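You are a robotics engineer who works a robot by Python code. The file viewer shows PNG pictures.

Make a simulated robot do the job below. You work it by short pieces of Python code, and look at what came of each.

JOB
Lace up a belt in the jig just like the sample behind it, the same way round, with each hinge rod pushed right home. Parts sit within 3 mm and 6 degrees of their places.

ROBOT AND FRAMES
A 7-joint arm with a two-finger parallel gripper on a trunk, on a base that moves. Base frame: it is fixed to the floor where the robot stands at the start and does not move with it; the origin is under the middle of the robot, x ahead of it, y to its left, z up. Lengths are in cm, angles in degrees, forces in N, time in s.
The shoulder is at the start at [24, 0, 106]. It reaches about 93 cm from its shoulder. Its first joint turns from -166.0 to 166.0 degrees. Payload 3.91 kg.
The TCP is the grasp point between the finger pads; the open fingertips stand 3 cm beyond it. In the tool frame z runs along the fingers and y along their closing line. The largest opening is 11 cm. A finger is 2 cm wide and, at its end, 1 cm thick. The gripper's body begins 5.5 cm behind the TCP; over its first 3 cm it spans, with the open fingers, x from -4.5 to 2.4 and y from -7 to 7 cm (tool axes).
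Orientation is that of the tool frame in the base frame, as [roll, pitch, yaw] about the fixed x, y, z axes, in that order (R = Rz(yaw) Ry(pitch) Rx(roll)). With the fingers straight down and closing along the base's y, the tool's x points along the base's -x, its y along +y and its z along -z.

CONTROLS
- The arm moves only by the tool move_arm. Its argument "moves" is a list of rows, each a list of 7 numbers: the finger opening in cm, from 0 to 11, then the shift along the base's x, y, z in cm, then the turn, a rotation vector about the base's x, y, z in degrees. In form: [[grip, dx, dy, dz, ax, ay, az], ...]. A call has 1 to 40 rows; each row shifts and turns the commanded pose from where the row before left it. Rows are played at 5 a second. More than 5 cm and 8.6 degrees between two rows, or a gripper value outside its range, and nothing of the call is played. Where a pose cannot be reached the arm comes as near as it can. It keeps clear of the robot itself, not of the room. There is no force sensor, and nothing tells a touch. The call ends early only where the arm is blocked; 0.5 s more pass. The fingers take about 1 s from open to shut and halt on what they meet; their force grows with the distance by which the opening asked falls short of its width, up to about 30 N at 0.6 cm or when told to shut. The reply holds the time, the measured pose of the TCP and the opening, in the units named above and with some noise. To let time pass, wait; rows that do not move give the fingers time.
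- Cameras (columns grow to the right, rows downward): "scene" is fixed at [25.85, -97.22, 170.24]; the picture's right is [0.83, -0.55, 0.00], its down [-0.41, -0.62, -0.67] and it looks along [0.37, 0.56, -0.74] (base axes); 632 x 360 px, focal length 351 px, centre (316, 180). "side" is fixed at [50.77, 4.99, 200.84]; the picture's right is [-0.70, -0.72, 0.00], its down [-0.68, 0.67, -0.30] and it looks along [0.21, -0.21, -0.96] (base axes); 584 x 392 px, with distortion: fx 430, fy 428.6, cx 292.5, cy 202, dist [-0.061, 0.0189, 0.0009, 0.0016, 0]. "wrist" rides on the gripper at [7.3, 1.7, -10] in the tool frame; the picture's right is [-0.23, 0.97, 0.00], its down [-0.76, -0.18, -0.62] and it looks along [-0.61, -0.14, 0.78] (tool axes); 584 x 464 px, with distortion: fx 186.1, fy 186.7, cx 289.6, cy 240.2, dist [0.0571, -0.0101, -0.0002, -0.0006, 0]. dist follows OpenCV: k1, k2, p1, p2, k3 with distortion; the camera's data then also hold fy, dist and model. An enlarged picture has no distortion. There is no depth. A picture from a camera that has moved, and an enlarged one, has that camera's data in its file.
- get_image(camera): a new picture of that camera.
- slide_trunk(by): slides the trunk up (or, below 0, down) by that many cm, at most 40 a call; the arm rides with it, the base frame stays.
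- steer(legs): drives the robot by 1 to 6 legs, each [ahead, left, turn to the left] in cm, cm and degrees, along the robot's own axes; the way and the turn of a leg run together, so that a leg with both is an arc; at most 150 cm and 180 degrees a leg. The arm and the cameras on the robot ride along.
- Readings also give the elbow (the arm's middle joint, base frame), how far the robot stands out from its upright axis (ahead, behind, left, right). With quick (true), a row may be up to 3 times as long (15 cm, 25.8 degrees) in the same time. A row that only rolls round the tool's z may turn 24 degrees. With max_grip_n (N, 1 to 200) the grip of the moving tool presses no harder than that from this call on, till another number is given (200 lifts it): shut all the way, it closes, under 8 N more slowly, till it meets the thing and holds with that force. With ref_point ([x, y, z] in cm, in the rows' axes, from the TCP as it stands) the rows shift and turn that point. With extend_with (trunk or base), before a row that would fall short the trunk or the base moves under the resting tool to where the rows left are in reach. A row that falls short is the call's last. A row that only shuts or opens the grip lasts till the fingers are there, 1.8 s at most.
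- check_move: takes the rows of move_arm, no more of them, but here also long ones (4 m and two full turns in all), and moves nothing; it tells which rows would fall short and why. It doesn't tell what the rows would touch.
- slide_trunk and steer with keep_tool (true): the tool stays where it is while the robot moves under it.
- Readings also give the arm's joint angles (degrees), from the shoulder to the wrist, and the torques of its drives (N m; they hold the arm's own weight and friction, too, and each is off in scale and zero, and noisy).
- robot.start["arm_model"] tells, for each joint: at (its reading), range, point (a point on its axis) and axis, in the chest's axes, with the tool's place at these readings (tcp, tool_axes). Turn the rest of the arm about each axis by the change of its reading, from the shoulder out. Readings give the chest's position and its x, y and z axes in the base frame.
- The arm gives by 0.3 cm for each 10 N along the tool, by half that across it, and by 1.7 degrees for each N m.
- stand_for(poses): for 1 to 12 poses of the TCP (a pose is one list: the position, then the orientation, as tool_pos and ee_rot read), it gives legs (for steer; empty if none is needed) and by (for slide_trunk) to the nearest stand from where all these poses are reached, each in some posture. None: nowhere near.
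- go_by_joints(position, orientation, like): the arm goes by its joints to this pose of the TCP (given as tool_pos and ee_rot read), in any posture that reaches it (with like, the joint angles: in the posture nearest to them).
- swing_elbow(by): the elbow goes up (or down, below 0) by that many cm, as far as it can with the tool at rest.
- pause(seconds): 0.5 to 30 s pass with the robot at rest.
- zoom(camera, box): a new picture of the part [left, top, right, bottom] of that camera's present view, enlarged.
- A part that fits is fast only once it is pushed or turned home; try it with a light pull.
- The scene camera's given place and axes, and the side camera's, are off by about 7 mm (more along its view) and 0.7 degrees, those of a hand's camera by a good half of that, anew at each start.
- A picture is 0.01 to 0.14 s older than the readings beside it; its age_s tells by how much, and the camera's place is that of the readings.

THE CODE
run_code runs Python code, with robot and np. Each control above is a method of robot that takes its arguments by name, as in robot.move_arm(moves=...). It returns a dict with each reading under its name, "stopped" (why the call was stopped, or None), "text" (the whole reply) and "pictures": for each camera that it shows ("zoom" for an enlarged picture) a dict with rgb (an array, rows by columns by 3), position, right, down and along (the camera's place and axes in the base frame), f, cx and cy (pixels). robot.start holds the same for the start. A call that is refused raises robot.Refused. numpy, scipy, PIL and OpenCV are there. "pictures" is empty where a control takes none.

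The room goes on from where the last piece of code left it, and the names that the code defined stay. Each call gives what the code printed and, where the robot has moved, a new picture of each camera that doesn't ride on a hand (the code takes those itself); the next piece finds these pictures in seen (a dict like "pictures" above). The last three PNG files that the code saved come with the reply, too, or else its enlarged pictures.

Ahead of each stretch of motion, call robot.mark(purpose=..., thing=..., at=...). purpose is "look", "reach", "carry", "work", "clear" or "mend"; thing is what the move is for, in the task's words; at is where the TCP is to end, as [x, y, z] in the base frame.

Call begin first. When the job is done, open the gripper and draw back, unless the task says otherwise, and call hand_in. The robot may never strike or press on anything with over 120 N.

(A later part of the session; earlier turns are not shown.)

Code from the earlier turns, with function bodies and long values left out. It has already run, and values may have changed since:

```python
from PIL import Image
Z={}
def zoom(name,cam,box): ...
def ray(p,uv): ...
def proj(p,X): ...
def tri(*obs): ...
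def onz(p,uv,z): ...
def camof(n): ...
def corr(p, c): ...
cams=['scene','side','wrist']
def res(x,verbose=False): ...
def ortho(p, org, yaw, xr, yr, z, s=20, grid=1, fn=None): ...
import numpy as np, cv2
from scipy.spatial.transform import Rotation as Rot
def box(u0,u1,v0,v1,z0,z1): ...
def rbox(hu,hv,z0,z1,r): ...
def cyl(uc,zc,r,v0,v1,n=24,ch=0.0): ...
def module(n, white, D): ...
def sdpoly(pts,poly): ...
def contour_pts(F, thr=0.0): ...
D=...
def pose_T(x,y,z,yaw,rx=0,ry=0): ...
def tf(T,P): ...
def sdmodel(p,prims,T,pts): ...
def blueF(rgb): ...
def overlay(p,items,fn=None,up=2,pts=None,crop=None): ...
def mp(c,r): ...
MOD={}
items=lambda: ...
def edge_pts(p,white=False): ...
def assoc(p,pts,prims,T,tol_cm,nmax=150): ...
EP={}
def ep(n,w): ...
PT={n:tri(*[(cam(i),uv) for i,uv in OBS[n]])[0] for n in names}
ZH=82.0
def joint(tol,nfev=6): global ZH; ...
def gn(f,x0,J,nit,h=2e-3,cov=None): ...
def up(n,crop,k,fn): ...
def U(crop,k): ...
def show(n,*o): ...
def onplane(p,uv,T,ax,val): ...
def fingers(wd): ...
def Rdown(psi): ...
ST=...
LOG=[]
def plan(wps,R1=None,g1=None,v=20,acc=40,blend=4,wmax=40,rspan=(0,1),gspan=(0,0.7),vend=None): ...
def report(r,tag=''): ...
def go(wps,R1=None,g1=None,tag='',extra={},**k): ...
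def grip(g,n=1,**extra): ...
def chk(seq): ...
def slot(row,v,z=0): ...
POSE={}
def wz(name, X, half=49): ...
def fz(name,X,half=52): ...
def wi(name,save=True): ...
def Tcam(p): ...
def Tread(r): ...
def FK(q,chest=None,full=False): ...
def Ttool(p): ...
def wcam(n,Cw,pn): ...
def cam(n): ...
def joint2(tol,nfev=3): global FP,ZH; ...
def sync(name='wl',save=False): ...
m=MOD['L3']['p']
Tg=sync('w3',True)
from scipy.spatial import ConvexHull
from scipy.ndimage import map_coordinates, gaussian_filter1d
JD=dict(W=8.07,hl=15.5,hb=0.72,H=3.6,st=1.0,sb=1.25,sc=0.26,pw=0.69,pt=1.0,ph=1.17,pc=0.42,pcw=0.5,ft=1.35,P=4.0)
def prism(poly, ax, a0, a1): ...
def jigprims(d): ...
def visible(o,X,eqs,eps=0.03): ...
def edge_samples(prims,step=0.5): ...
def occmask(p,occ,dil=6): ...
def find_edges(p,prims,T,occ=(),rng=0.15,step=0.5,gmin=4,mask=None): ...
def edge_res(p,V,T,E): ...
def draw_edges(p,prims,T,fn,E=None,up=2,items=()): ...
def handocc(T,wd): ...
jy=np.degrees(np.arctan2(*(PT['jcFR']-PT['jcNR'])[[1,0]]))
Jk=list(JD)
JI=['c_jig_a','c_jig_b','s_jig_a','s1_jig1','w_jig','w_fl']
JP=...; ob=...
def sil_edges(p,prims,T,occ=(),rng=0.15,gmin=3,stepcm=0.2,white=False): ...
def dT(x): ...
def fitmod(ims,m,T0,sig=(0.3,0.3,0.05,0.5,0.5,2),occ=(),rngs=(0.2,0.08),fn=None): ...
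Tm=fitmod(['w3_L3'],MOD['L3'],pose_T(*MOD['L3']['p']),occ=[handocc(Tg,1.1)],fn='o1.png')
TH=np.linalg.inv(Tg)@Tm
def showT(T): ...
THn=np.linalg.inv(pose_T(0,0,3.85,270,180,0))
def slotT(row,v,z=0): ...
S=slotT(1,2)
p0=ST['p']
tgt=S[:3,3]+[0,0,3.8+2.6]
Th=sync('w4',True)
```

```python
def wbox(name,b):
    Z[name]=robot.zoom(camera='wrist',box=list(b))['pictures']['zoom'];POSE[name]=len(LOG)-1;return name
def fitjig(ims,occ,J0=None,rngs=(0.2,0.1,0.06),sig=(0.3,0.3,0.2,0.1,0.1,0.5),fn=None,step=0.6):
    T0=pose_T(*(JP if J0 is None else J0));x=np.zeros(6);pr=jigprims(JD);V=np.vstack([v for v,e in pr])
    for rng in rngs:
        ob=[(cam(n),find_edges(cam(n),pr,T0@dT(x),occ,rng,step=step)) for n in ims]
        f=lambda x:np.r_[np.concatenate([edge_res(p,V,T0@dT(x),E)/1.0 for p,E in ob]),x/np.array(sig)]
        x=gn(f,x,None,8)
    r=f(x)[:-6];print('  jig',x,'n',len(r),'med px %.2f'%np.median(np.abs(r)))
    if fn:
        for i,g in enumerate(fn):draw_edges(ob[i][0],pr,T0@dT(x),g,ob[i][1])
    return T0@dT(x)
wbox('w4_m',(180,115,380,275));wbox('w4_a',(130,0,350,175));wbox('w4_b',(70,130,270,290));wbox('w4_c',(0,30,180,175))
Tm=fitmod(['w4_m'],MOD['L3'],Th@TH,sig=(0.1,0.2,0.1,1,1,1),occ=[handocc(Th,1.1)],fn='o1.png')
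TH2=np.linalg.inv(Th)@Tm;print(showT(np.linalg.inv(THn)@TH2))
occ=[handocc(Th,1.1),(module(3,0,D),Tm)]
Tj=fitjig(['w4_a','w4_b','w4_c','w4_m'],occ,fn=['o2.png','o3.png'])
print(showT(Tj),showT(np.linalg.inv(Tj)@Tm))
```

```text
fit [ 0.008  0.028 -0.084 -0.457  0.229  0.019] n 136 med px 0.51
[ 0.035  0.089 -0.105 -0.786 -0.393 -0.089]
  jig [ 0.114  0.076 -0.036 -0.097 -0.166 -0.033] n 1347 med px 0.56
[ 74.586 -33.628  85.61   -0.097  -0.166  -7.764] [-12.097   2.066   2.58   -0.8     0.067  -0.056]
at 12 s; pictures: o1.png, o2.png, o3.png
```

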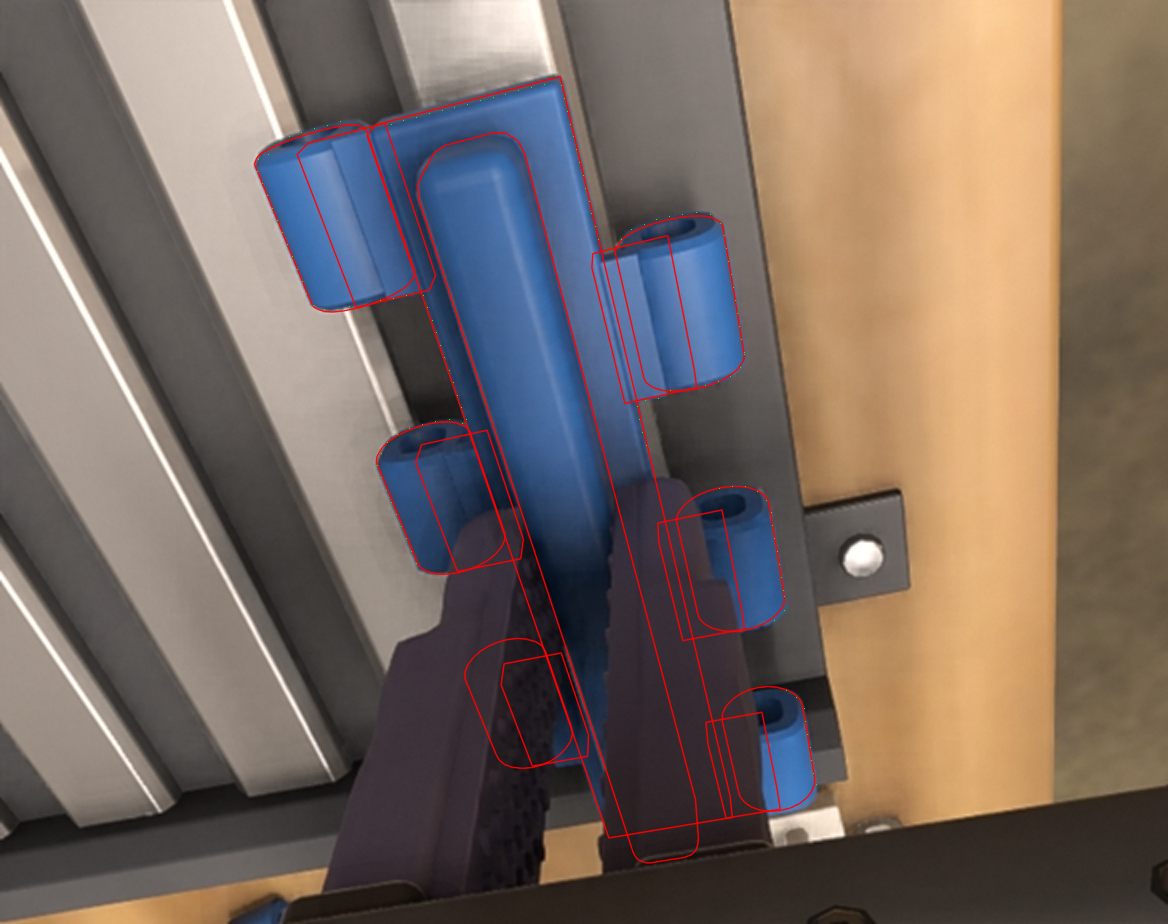

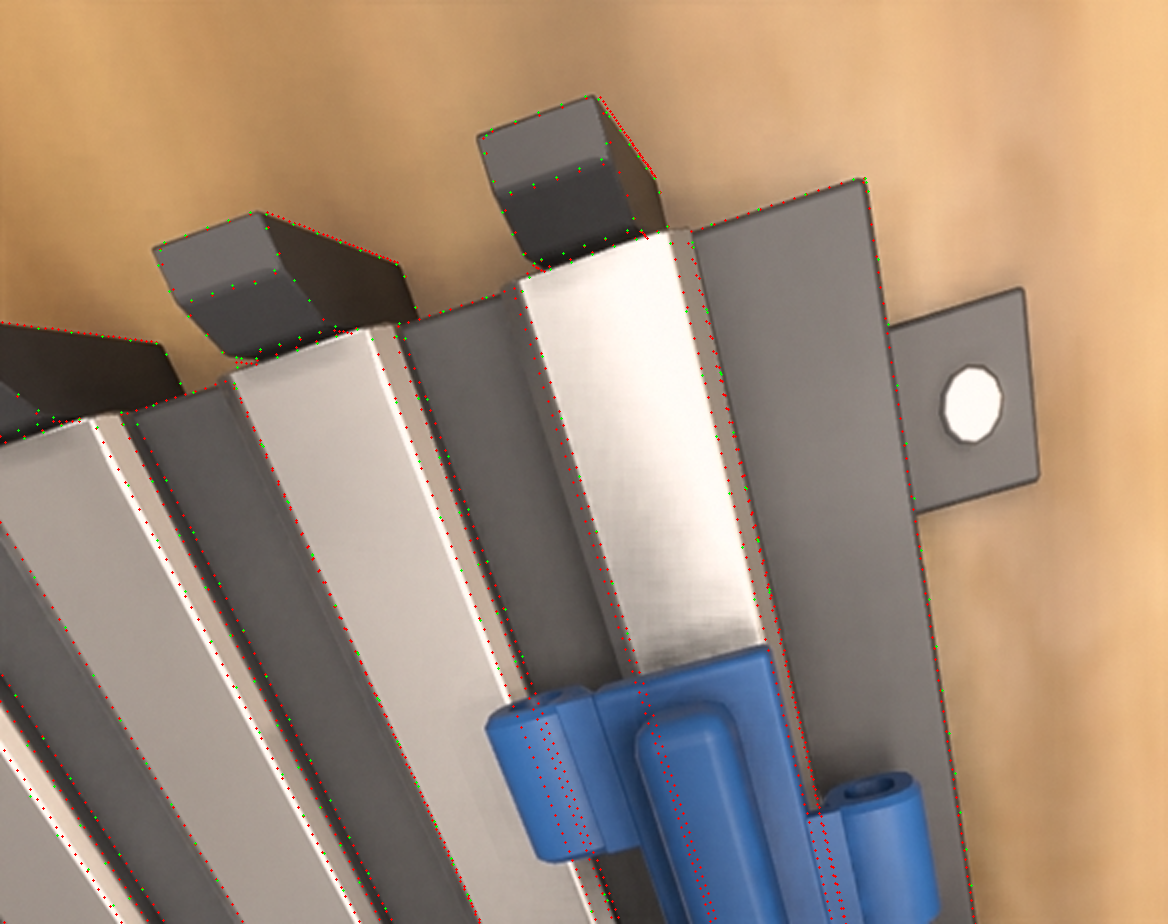

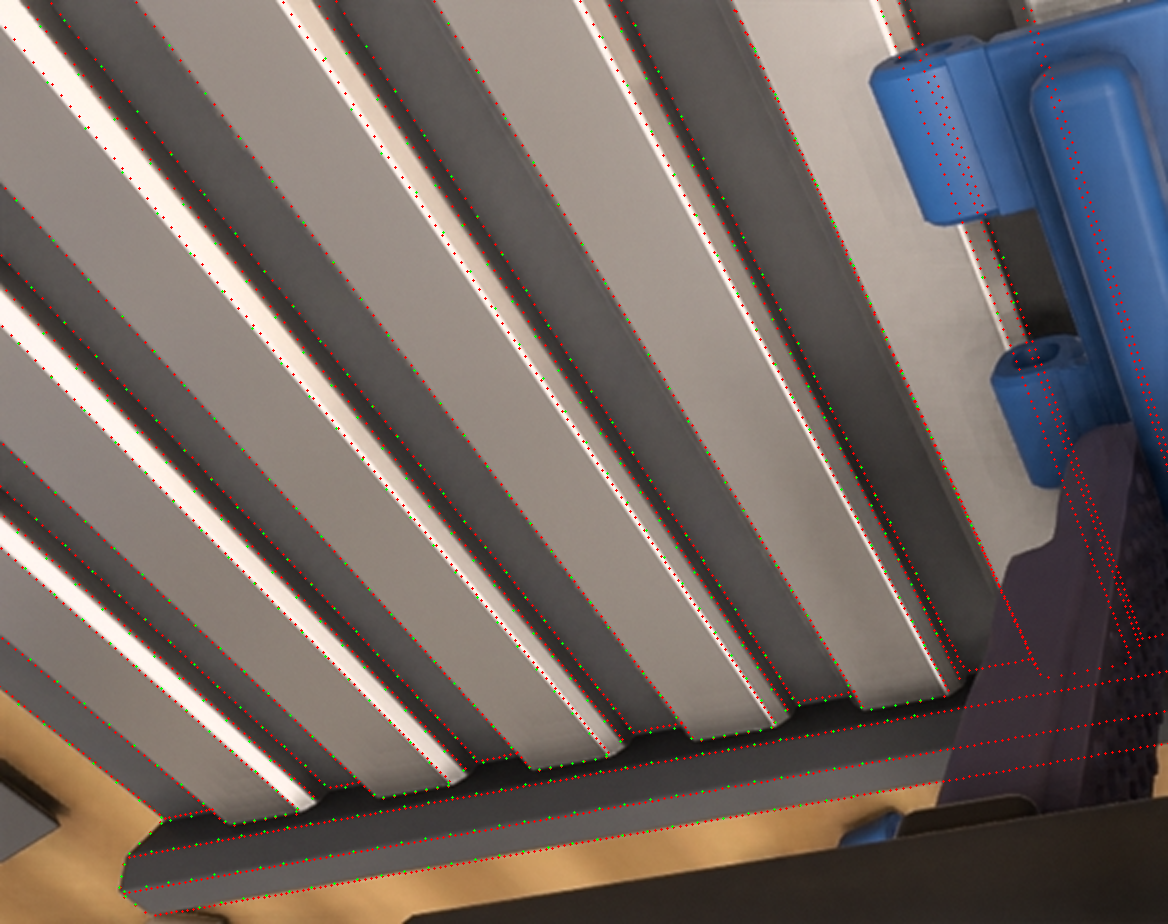

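```python
JD.update(sb=1.23,sc=0.3)
JI=['w4_a','w4_b','w4_c','w4_m','w_jig','c_jig_a','s1_jig1'];grp=[0,0,0,0,1,2,3]
xs=np.zeros((4,6));Tb=[Tj,pose_T(*JP),pose_T(*JP),pose_T(*JP)]
for rng in(0.08,0.05):
    ob=[]
    for n,g in zip(JI,grp):
        oc=occ if g==0 else ([handocc(Ttool(Z[n]),11)] if g==1 else [])
        ob.append((cam(n),find_edges(cam(n),jigprims(JD),Tb[g]@dT(xs[g]),oc,rng,step=0.8)))
    x0=np.r_[xs.ravel(),[JD[k] for k in Jk]]
    def f(x):
        d=dict(zip(Jk,x[24:]));V=np.vstack([v for v,e in jigprims(d)]);X=x[:24].reshape(4,6)
        return np.r_[np.concatenate([edge_res(p,V,Tb[g]@dT(X[g]),E)/0.8 for g,(p,E) in zip(grp,ob)]),(x[24:]-x0[24:])/0.1,x[:24]/0.1,(d['P']-4)/0.0005]
    x=gn(f,x0,None,8);xs=x[:24].reshape(4,6);JD.update(zip(Jk,x[24:]));print(xs,np.median(np.abs(f(x))))
print({k:round(float(v),3) for k,v in JD.items()})
Tj=Tb[0]@dT(xs[0]);print(showT(Tj),showT(np.linalg.inv(Tj)@Tm))
draw_edges(ob[0][0],jigprims(JD),Tj,'o1.png',ob[0][1])
```

```text
[[-0.016 -0.012  0.018  0.086  0.116  0.051]
 [-0.046  0.025  0.047 -0.046  0.008 -0.061]
 [-0.003 -0.066 -0.033  0.13   0.133  0.049]
 [-0.001  0.044  0.065 -0.058  0.195  0.041]] 0.3340775514208347
[[-0.019 -0.016  0.019  0.103  0.11   0.05 ]
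 [-0.053  0.031  0.055 -0.052  0.006 -0.061]
 [-0.013 -0.079 -0.023  0.168  0.155  0.066]
 [ 0.014  0.034  0.012 -0.121  0.386  0.012]] 0.33004686852960796
{'W': 7.998, 'hl': 15.434, 'hb': 0.69, 'H': 3.573, 'st': 0.981, 'sb': 1.189, 'sc': 0.272, 'pw': 0.685, 'pt': 0.985, 'ph': 1.151, 'pc': 0.477, 'pcw': 0.49, 'ft': 1.342, 'P': 4.0}
[ 74.565 -33.641  85.629   0.006  -0.056  -7.715] [-12.081   2.097   2.535  -0.903  -0.044  -0.106]
at 12 s; pictures: o1.png
```

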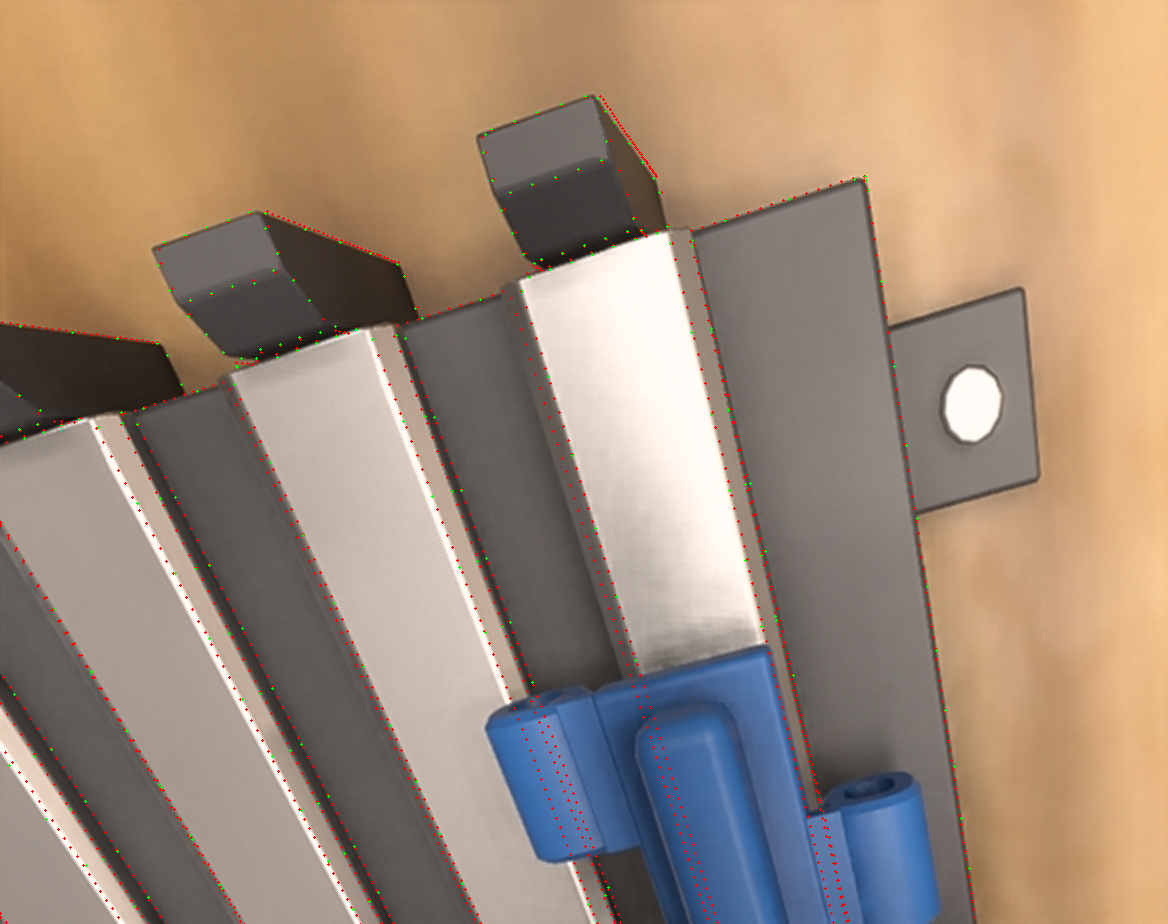

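```python
ST['R']=Rdown(JP[3]+270)
JP=np.array([74.555,-33.645,85.63,-7.72])
def sync(name='wl',save=False):
    wi(name,save);T=Ttool(Z[name])
    print('  actual',T[:3,3],'off',T[:3,3]-ST['p'],'rot',np.degrees((Rot.from_matrix(T[:3,:3])*ST['R'].inv()).as_rotvec()).round(2))
    ST['p']=T[:3,3].copy();return T
rel=np.linalg.inv(Tj)@Tm
d=Tj[:3,:3]@(np.array([-12,2,0.03])-rel[:3,3]);p0=ST['p']
go([p0+[d[0],d[1],-0.8],p0+d],v=4,acc=10,blend=0.4)
T5=sync('w5');wbox('w5_m',(180,115,380,275));wbox('w5_a',(120,0,380,200))
Tm=fitmod(['w5_m'],MOD['L3'],T5@TH2,sig=(0.1,0.2,0.1,1,1,1),occ=[handocc(T5,1.1)],fn='o1.png')
print(showT(np.linalg.inv(pose_T(*JP))@Tm))
fz('c5',slotT(1,2)[:3,3],52);Image.fromarray(Z['c5']['rgb']).save('o2.png')
```

```text
t=13.0 pos [ 62.96 -30.36  89.73] err [ 0.043 -0.233  0.127] roterr [-0.07  0.21  0.03] grip 1.11 J [-14.7, 103.5, 94.5, 104.8, 77.7, 82.3, 9.0] tq [-0.4, 17.19, -9.45, -1.74, 0.01, -0.15, -0.12]  
  actual [ 62.972 -30.145  89.569] off [ 0.055 -0.018 -0.033] rot [0.01 0.25 0.04]
  fit [-0.004  0.009 -0.003 -0.013 -0.321  0.034] n 134 med px 0.39
[-11.934   2.009  -0.018  -0.824  -0.467  -0.017]
at 13 s; pictures: scene, side, o1.png, o2.png
```

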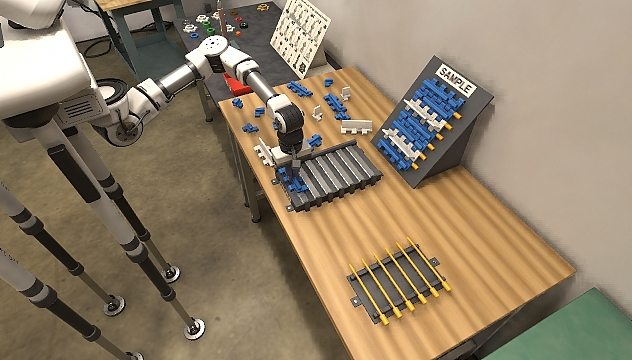

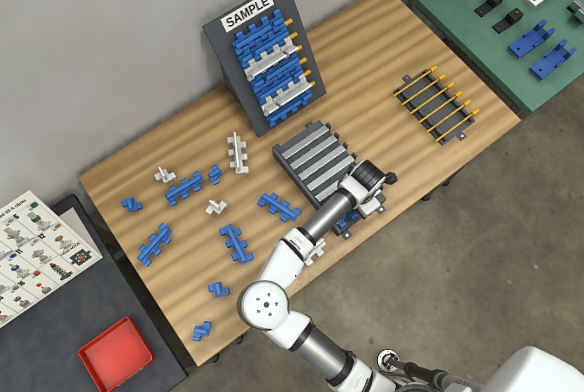

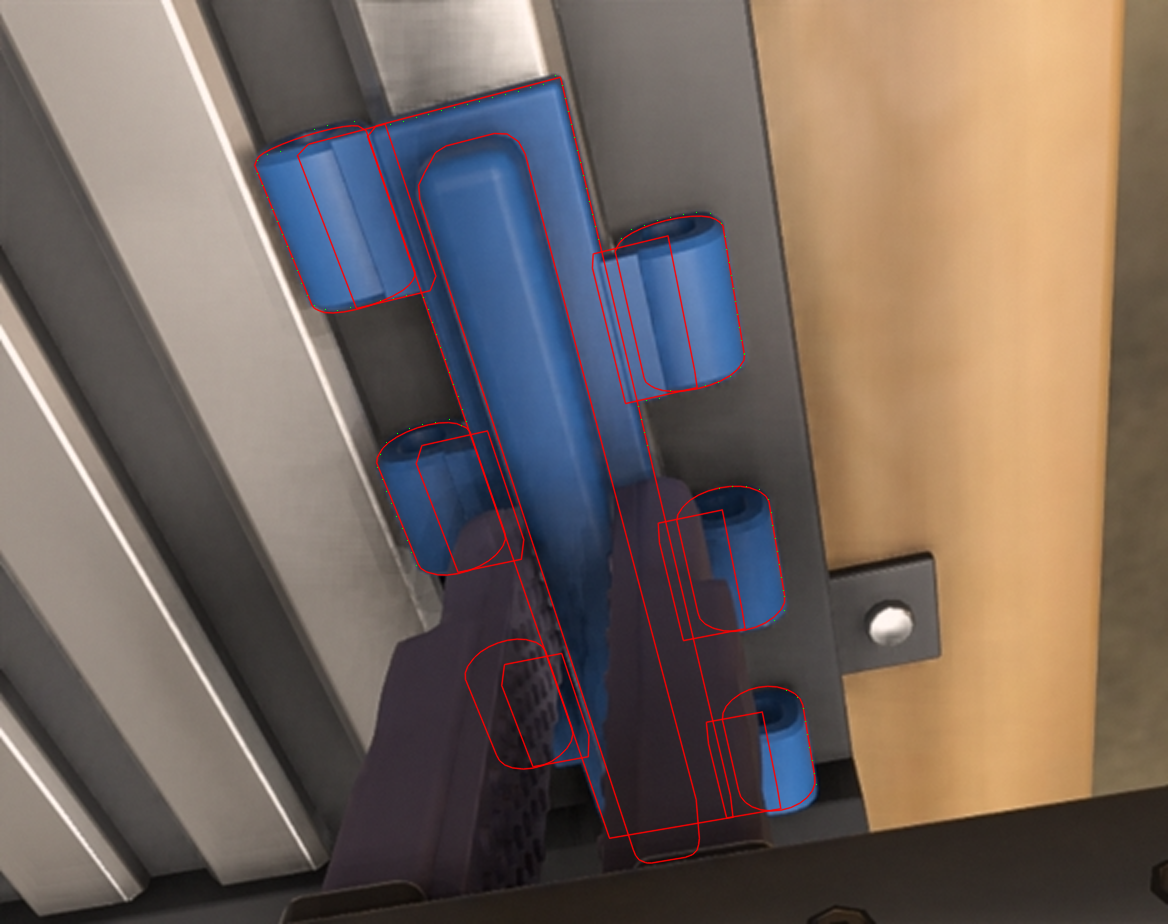

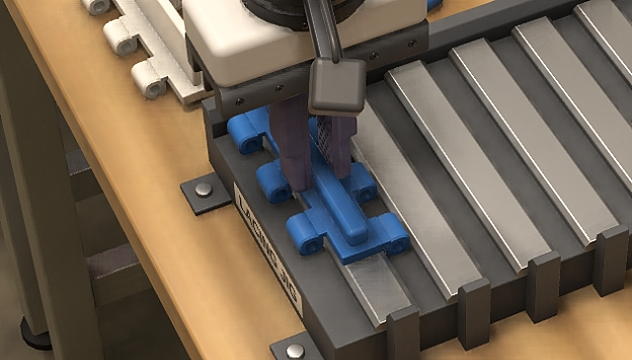

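```python
PLACED={}
def modT(k): return PLACED[k] if k in PLACED else pose_T(*MOD[k]['p'])
def items(skip=()): return [(module(m['n'],m['w'],D),modT(k)) for k,m in MOD.items() if k not in skip]
EXTRA=[]
def hmap(skip,dil=0.5):
    Hm=np.full((500,750),82.0,np.float32)
    L=[]
    for prims,T in items(skip)+[([v for v,e in jigprims(JD)],pose_T(*JP))]+EXTRA:
        for P in prims:
            X=tf(T,P);L.append((X[:,2].max(),X))
    for z,X in sorted(L,key=lambda a:a[0]):
        q=np.stack([(X[:,1]+100)*5,(X[:,0]-30)*5],1).astype(np.float32)
        cv2.fillConvexPoly(Hm,np.round(cv2.convexHull(q)).astype(np.int32),float(z))
    k=int(dil*5)*2+1
    return cv2.dilate(Hm,np.ones((k,k),np.uint8))
def clearance(rows,held=None,TH=None,skip=(),edge=0.45,pts=None):
    Hm=hmap(tuple(skip)+((held,) if held else ()));p=ST['p'].copy();R=ST['R'];Ps=[]
    for r in rows:
        for i in range(4):
            p=p+np.array(r[1:4])/4;R=Rot.from_rotvec(np.radians(r[4:7])/4)*R;Ps.append((p,R,r[0]))
    best=(99,None)
    for p,R,g in Ps:
        if np.linalg.norm((p-ST['p'])[:2])<edge or np.linalg.norm((p-Ps[-1][0])[:2])<edge:continue
        g=max(g,0.6);P=[[x,s*(g/2+y),3] for x in(-1,0,1) for y in(0,1) for s in(-1,1)]+[[x,y,-5.4] for x in(-4.5,0,2.4,9) for y in(-7,-3,0,3,7)]
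        if held:
            n=MOD[held]['n'];P=P+list(tf(TH,[[u,v,-0.7] for u in np.linspace(-2.7,2.7,6) for v in np.linspace(-2*n,2*n,4*n+1)]))
        if pts is not None:P=P+list(pts)
        X=R.apply(np.array(P,float))+p
        c=(X[:,2]-Hm[np.clip(((X[:,0]-30)*5).astype(int),0,499),np.clip(((X[:,1]+100)*5).astype(int),0,749)]).min()
        if c<best[0]:best=(round(float(c),2),p.round(1))
    return best
def safe_go(wps,R1,g1=None,held=None,TH=None,skip=(),minc=0.5,pts=None,**k):
    rows,*_=plan(wps,R1,g1,**k);c=clearance(rows,held,TH,skip,pts=pts);print('  clearance',c,'rows',len(rows))
    assert c[0]>minc,'clearance'
    t=robot.check_move(moves=rows)['text'];assert t.startswith('every row is in reach'),t
    return go(wps,R1,g1,**k)
NAME={(3,0):'long blue module',(1,0):'short blue module',(3,1):'long white module',(1,1):'short white module'}
def GZ(k):return 4.6 if MOD[k]['w'] else 3.92
def THnom(k):return np.linalg.inv(pose_T(0,0,GZ(k),270,180,0))
CUR={}
def release():
    k=CUR['k'];m=MOD[k]
    robot.mark(purpose='clear',thing=NAME[m['n'],m['w']]+' in row %d'%CUR['row'],at=list(map(float,ST['p'])))
    g=2.0 if m['w'] else 2.5
    grip(g);T=sync('wr');wbox('wr_m',(180,115,380,275));EP.clear()
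    Tm=fitmod(['wr_m'],m,slotT(CUR['row'],CUR['v']),sig=(0.2,0.2,0.03,0.2,0.2,1),occ=[handocc(T,g)],fn='o1.png')
    print('  placed',k,showT(np.linalg.inv(slotT(CUR['row'],CUR['v']))@Tm));PLACED[k]=slotT(CUR['row'],CUR['v']);CUR['Tm']=Tm
def pick(k,row,v,zt=96,flip=0,za=None):
    m=MOD[k];p=m['p'];th=p[3]+flip;tg=np.array([p[0],p[1],ZH+GZ(k)]);p0=ST['p']
    robot.mark(purpose='reach',thing=NAME[m['n'],m['w']]+' for row %d'%row,at=list(map(float,tg)))
    za=za or (tg[2]+(8 if m['w'] else 6.5))
    safe_go([[p0[0],p0[1],zt],[tg[0],tg[1],za],tg],Rdown(th+270),2.5 if not m['w'] else 2.2,skip=(),blend=[3.5,3.5],rspan=(0.08,0.88),gspan=(0.2,0.7))
    grip(0);T=sync('wg');wbox('wg_m',(180,115,380,275))
    Tm=fitmod(['wg_m'],m,pose_T(p[0],p[1],ZH,th),sig=(0.3,0.3,0.03,0.3,0.3,2),occ=[handocc(T,0.55 if m['w'] else 1.1)],rngs=(0.25,0.1),fn='o2.png')
    CUR.update(k=k,row=row,v=v,TH=np.linalg.inv(T)@Tm)
    print('  in hand',showT(np.linalg.inv(THnom(k))@CUR['TH']))
CUR.update(k='L3',row=1,v=2)
release()
pick('S1',1,-6,zt=95)
```

```text
grip t=13.8 pos [ 62.96 -30.36  89.73] err [-0.012 -0.215  0.161] roterr [-0.09  0.11  0.03] grip 2.51 J [-14.7, 103.5, 94.5, 104.8, 77.7, 82.3, 9.0] tq [-0.26, 17.09, -9.09, -1.96, -0.03, -0.04, -0.06]  
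  actual [ 62.962 -30.146  89.568] off [-0.01  -0.002 -0.001] rot [-0.    0.25  0.04]
  fit [ 0.064  0.002 -0.032 -0.113 -0.061  0.063] n 116 med px 0.45
  placed L3 [ 0.064  0.002 -0.032 -0.113 -0.061  0.063]
  clearance (2.65, array([ 63. , -29.4,  93.1])) rows 14
 t=17.0 pos [64.45  3.84 86.62] err [-0.166 -0.122 -0.007] roterr [-0.   -0.   -0.22] grip 2.51 J [-66.5, 98.7, 93.1, 122.7, 84.3, 82.7, 40.2] tq [-0.71, 14.99, -8.66, -0.8, 0.08, -0.09, -0.1]  
grip t=18.0 pos [64.44  3.85 86.64] err [-0.176 -0.112  0.013] roterr [ 0.1  -0.01 -0.12] grip 1.1 J [-66.6, 98.7, 93.0, 122.8, 84.3, 82.7, 40.2] tq [-0.27, 14.52, -8.45, -1.13, 0.0, -0.1, -0.1]  
  actual [64.514  3.836 86.653] off [-0.103 -0.126  0.025] rot [ 0.11  0.02 -0.06]
  fit [-0.079  0.031 -0.006  0.034  0.061 -0.199] n 48 med px 0.15
  in hand [ 0.013  0.159 -0.031 -0.074  0.026 -0.134]
at 18 s; pictures: scene, side, o1.png, o2.png
```

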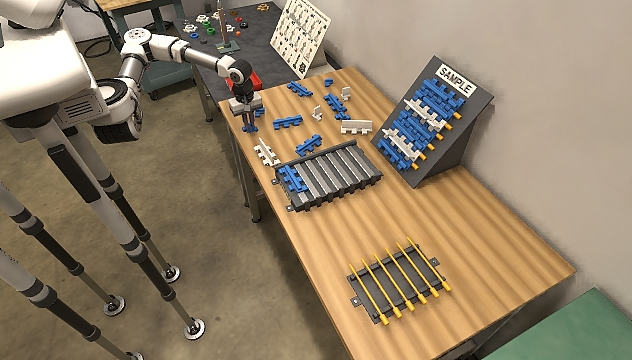

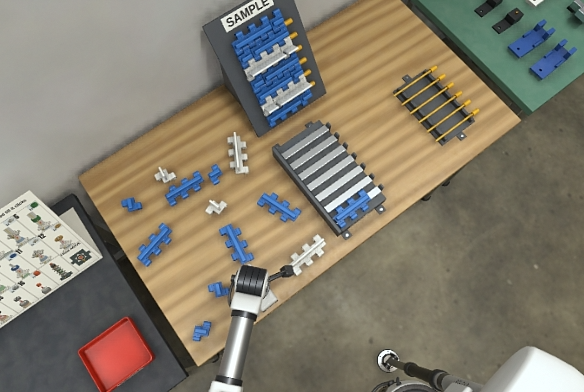

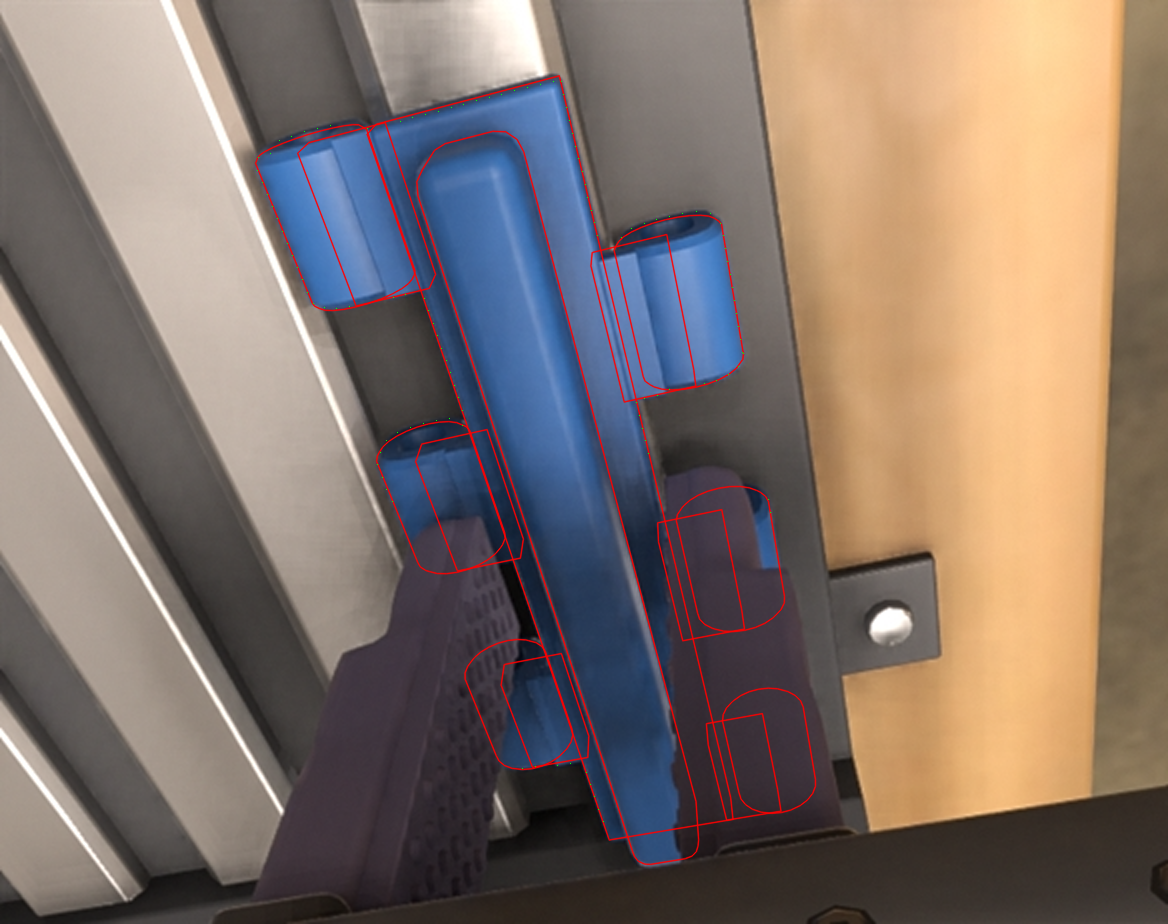

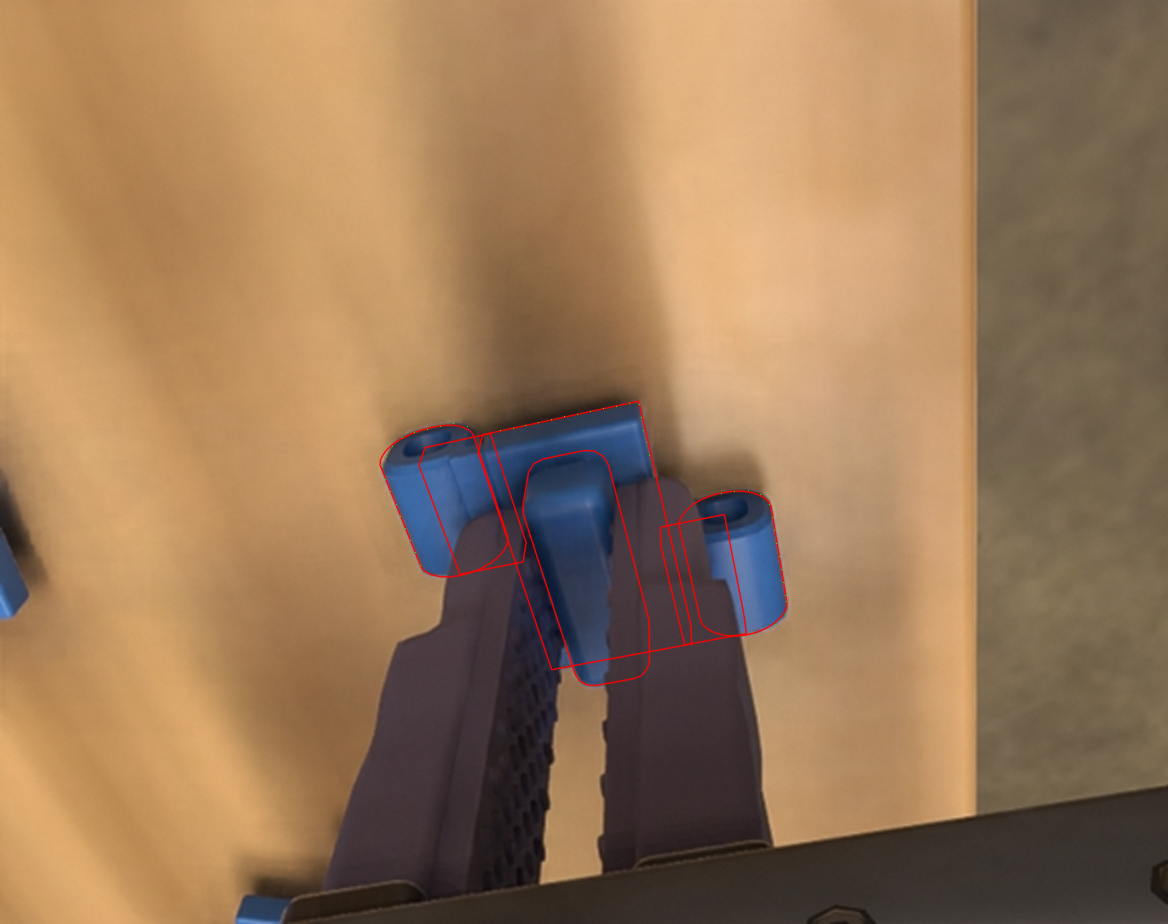

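```python
def carry(zt=None,zl=None,hov=2.3):
    k=CUR['k'];m=MOD[k];S=slotT(CUR['row'],CUR['v']);p0=ST['p']
    Rn=Rdown(JP[3]+270);tg=S[:3,3]-Rn.apply(CUR['TH'][:3,3])
    robot.mark(purpose='carry',thing=NAME[m['n'],m['w']]+' for row %d'%CUR['row'],at=list(map(float,tg)))
    zt=zt or tg[2]+7.5;zl=zl or p0[2]+8.5
    safe_go([[p0[0],p0[1],zl],[tg[0],tg[1],zt],tg+[0,0,hov]],Rn,held=k,TH=CUR['TH'],blend=[4,3],rspan=(0.12,0.85))
    measure()
def measure():
    k=CUR['k'];m=MOD[k]
    T=sync('wh');wbox('wh_m',(180,115,380,275));wbox('wh_a',(60,20,300,210));wbox('wh_b',(260,20,500,210));wbox('wh_c',(40,130,260,305));wbox('wh_d',(300,110,520,285))
    ho=handocc(T,0.55 if m['w'] else 1.1)
    Tm=fitmod(['wh_m'],m,T@CUR['TH'],sig=(0.05,0.05,0.02,0.2,0.2,0.3),occ=[ho],rngs=(0.12,0.06),fn='o1.png')
    occ=[ho,(module(m['n'],m['w'],D),Tm)]+[(module(MOD[q]['n'],MOD[q]['w'],D),PLACED[q]) for q in PLACED]
    Tj=fitjig(['wh_a','wh_b','wh_c','wh_d'],occ,rngs=(0.12,0.06),sig=(0.1,0.1,0.03,0.05,0.05,0.1),fn=['o2.png'],step=0.8)
    rel=np.linalg.inv(Tj@pose_T((CUR['row']-4)*4,CUR['v'],0,0))@Tm
    print('  rel to slot',showT(rel));CUR.update(rel=rel,Tj=Tj,TH2=np.linalg.inv(T)@Tm)
def setdown(dz=0.02):
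    k=CUR['k'];m=MOD[k];rel=CUR['rel'];e=showT(rel)
    assert abs(e[0])<0.5 and abs(e[1])<0.5 and abs(e[5])<2
    d=CUR['Tj'][:3,:3]@(np.array([0,0,dz])-rel[:3,3]);p0=ST['p']
    R1=Rot.from_rotvec([0,0,-np.radians(e[5])])*ST['R'] if abs(e[5])>0.35 else ST['R']
    go([p0+[d[0],d[1],-0.6],p0+d],R1,v=4,acc=10,blend=0.3,rspan=(0,0.4))
    T=sync('ws');wbox('ws_m',(180,115,380,275))
    Tm=fitmod(['ws_m'],m,T@CUR['TH2'],sig=(0.05,0.05,0.05,0.5,0.5,0.3),occ=[handocc(T,0.55 if m['w'] else 1.1)],rngs=(0.12,0.06),fn='o3.png')
    e=showT(np.linalg.inv(CUR['Tj']@pose_T((CUR['row']-4)*4,CUR['v'],0,0))@Tm);print('  seated',e);CUR['e']=e
    return abs(e[2])<0.13 and abs(e[0])<0.15 and abs(e[1])<0.15
carry(zt=95.5)
```

```text
clearance (2.09, array([ 61.9, -37.6,  94.2])) rows 16
 t=21.7 pos [ 61.89 -38.01  91.93] err [0.066 0.125 0.049] roterr [0.03 0.2  0.02] grip 1.1 J [-2.3, 105.7, 95.4, 94.5, 74.5, 83.7, 7.3] tq [-0.31, 18.08, -8.98, -2.31, 0.06, -0.15, -0.07]  
  actual [ 61.832 -37.843  91.987] off [0.008 0.291 0.106] rot [ 0.2   0.16 -0.  ]
  fit [ 0.001  0.006 -0.002 -0.014  0.033 -0.039] n 48 med px 0.25
  jig [-0.009  0.051  0.081  0.251 -0.098  0.02 ] n 931 med px 0.41
  rel to slot [-0.032  0.272  2.369 -0.165  0.338 -0.195]
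at 22 s; pictures: scene, side, o1.png, o2.png
```

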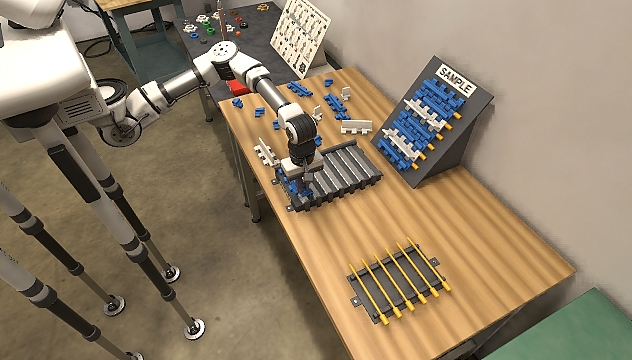

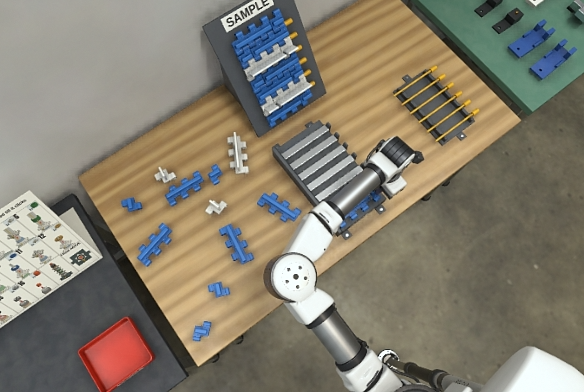

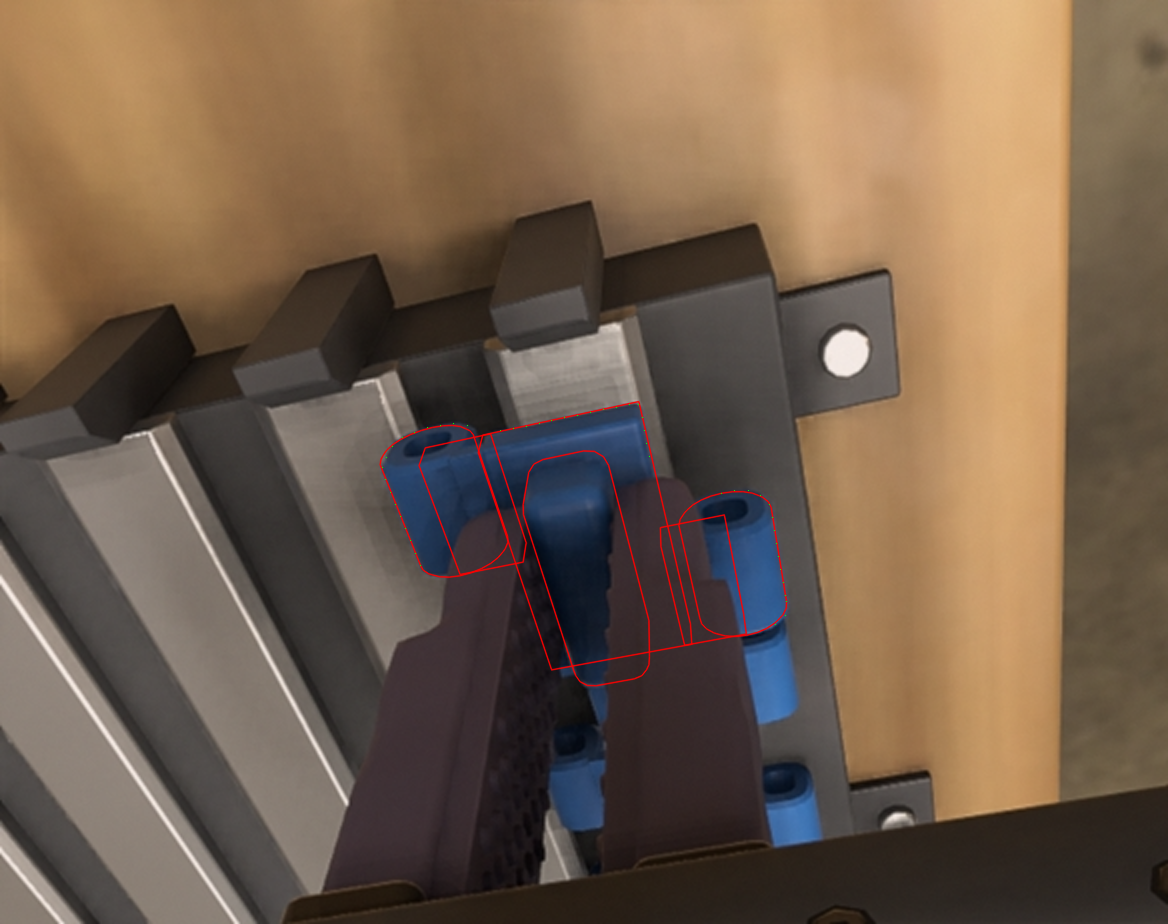

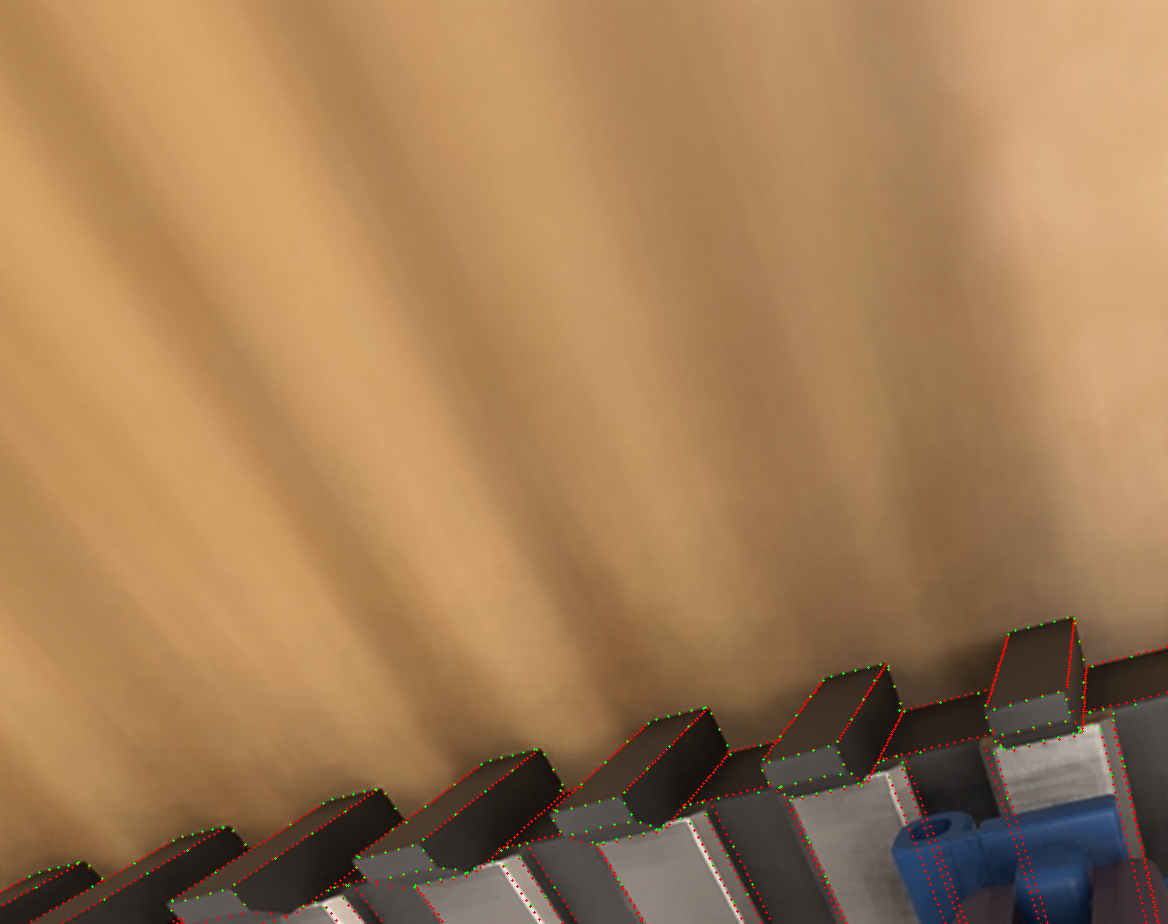

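```python
print(setdown())
fz('c5',slotT(1,-6)[:3,3],52);Image.fromarray(Z['c5']['rgb']).save('o2.png')
```

```text
t=23.0 pos [ 62.04 -38.35  89.77] err [ 0.208 -0.243  0.133] roterr [0.04 0.3  0.02] grip 1.1 J [-1.6, 104.0, 97.2, 94.3, 76.2, 82.1, 6.9] tq [-0.99, 18.85, -8.65, -2.05, 0.24, -0.08, -0.09]  
  actual [ 62.003 -38.143  89.663] off [ 0.17  -0.035  0.026] rot [ 0.18  0.18 -0.12]
  fit [-0.002  0.007  0.003 -0.353  0.129 -0.061] n 44 med px 0.37
  seated [ 0.171 -0.007  0.049 -0.544  0.485 -0.374]
False
at 23 s; pictures: scene, side, o3.png, o2.png
```

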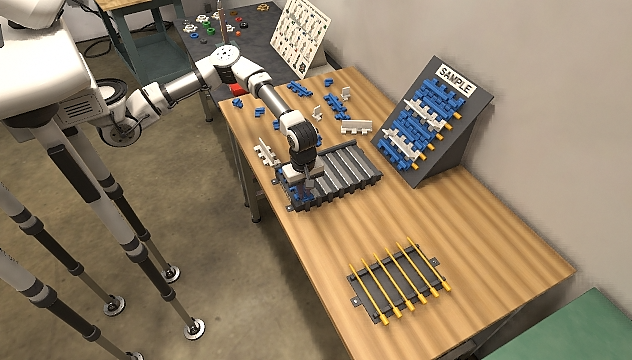

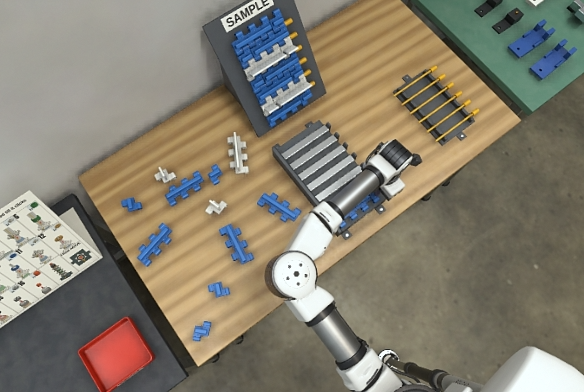

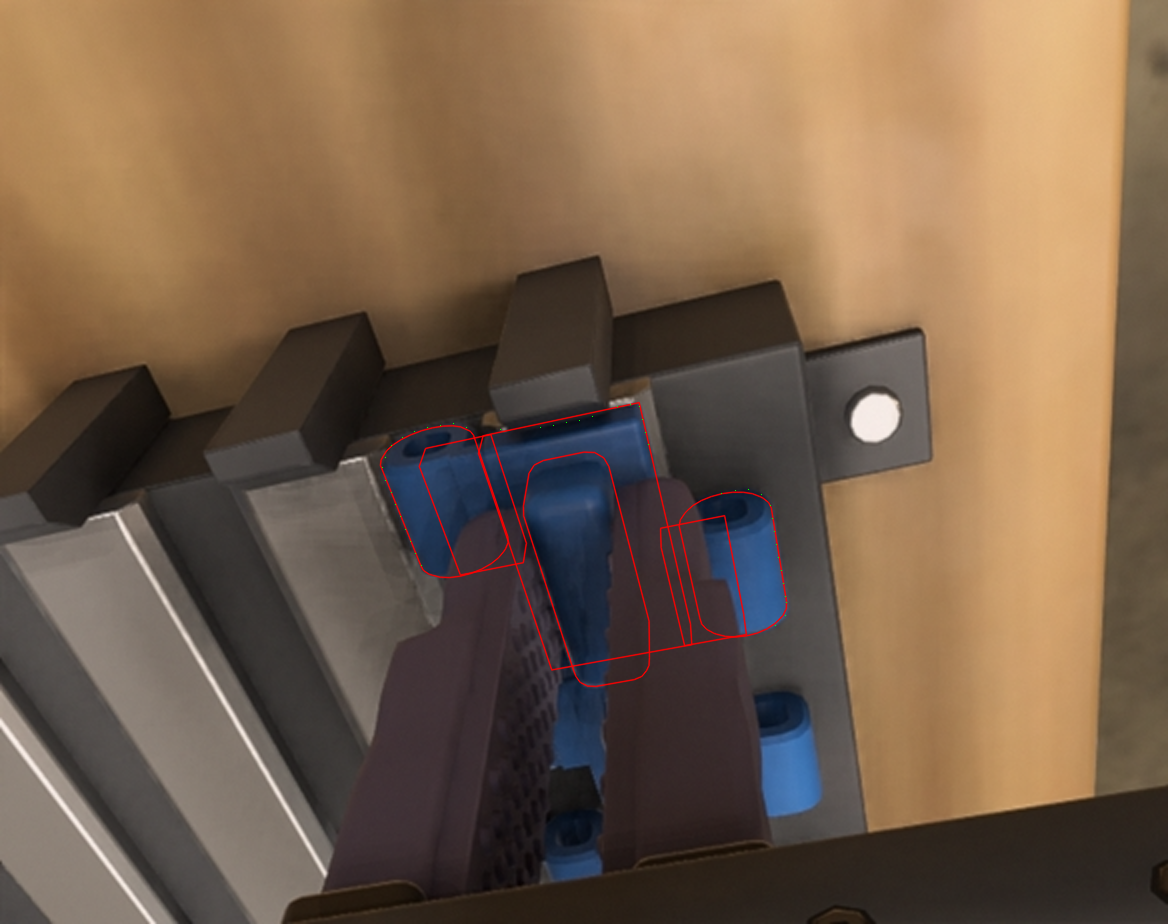

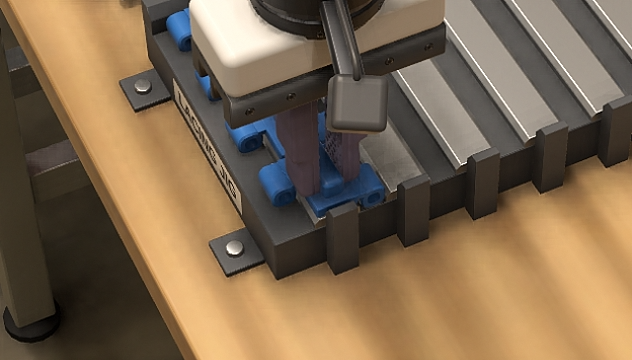

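```python
def nudge(dz=0.0):
    k=CUR['k'];m=MOD[k];e=CUR['e']
    d=CUR['Tj'][:3,:3]@(np.array([0,0,dz])-e[:3]);go([ST['p']+d],v=2,acc=5)
    T=sync('ws');wbox('ws_m',(180,115,380,275))
    Tm=fitmod(['ws_m'],m,T@CUR['TH2'],sig=(0.05,0.05,0.05,0.5,0.5,0.3),occ=[handocc(T,0.55 if m['w'] else 1.1)],rngs=(0.12,0.06),fn='o3.png')
    e=showT(np.linalg.inv(CUR['Tj']@pose_T((CUR['row']-4)*4,CUR['v'],0,0))@Tm);print('  seated',e);CUR['e']=e
nudge()
```

```text
t=23.6 pos [ 61.83 -38.39  89.7 ] err [-0.004 -0.278  0.086] roterr [-0.1   0.01 -0.08] grip 1.1 J [-1.6, 104.1, 97.2, 94.6, 76.4, 81.9, 6.6] tq [0.83, 17.71, -8.09, -1.79, -0.41, -0.05, -0.1]  
  actual [ 61.934 -38.243  89.674] off [ 0.1   -0.131  0.06 ] rot [ 0.08 -0.1   0.01]
  fit [-0.001  0.011  0.005 -0.488  0.072 -0.052] n 46 med px 0.38
  seated [ 0.136 -0.116  0.062 -0.738  0.14  -0.232]
at 24 s; pictures: scene, side, o3.png
```

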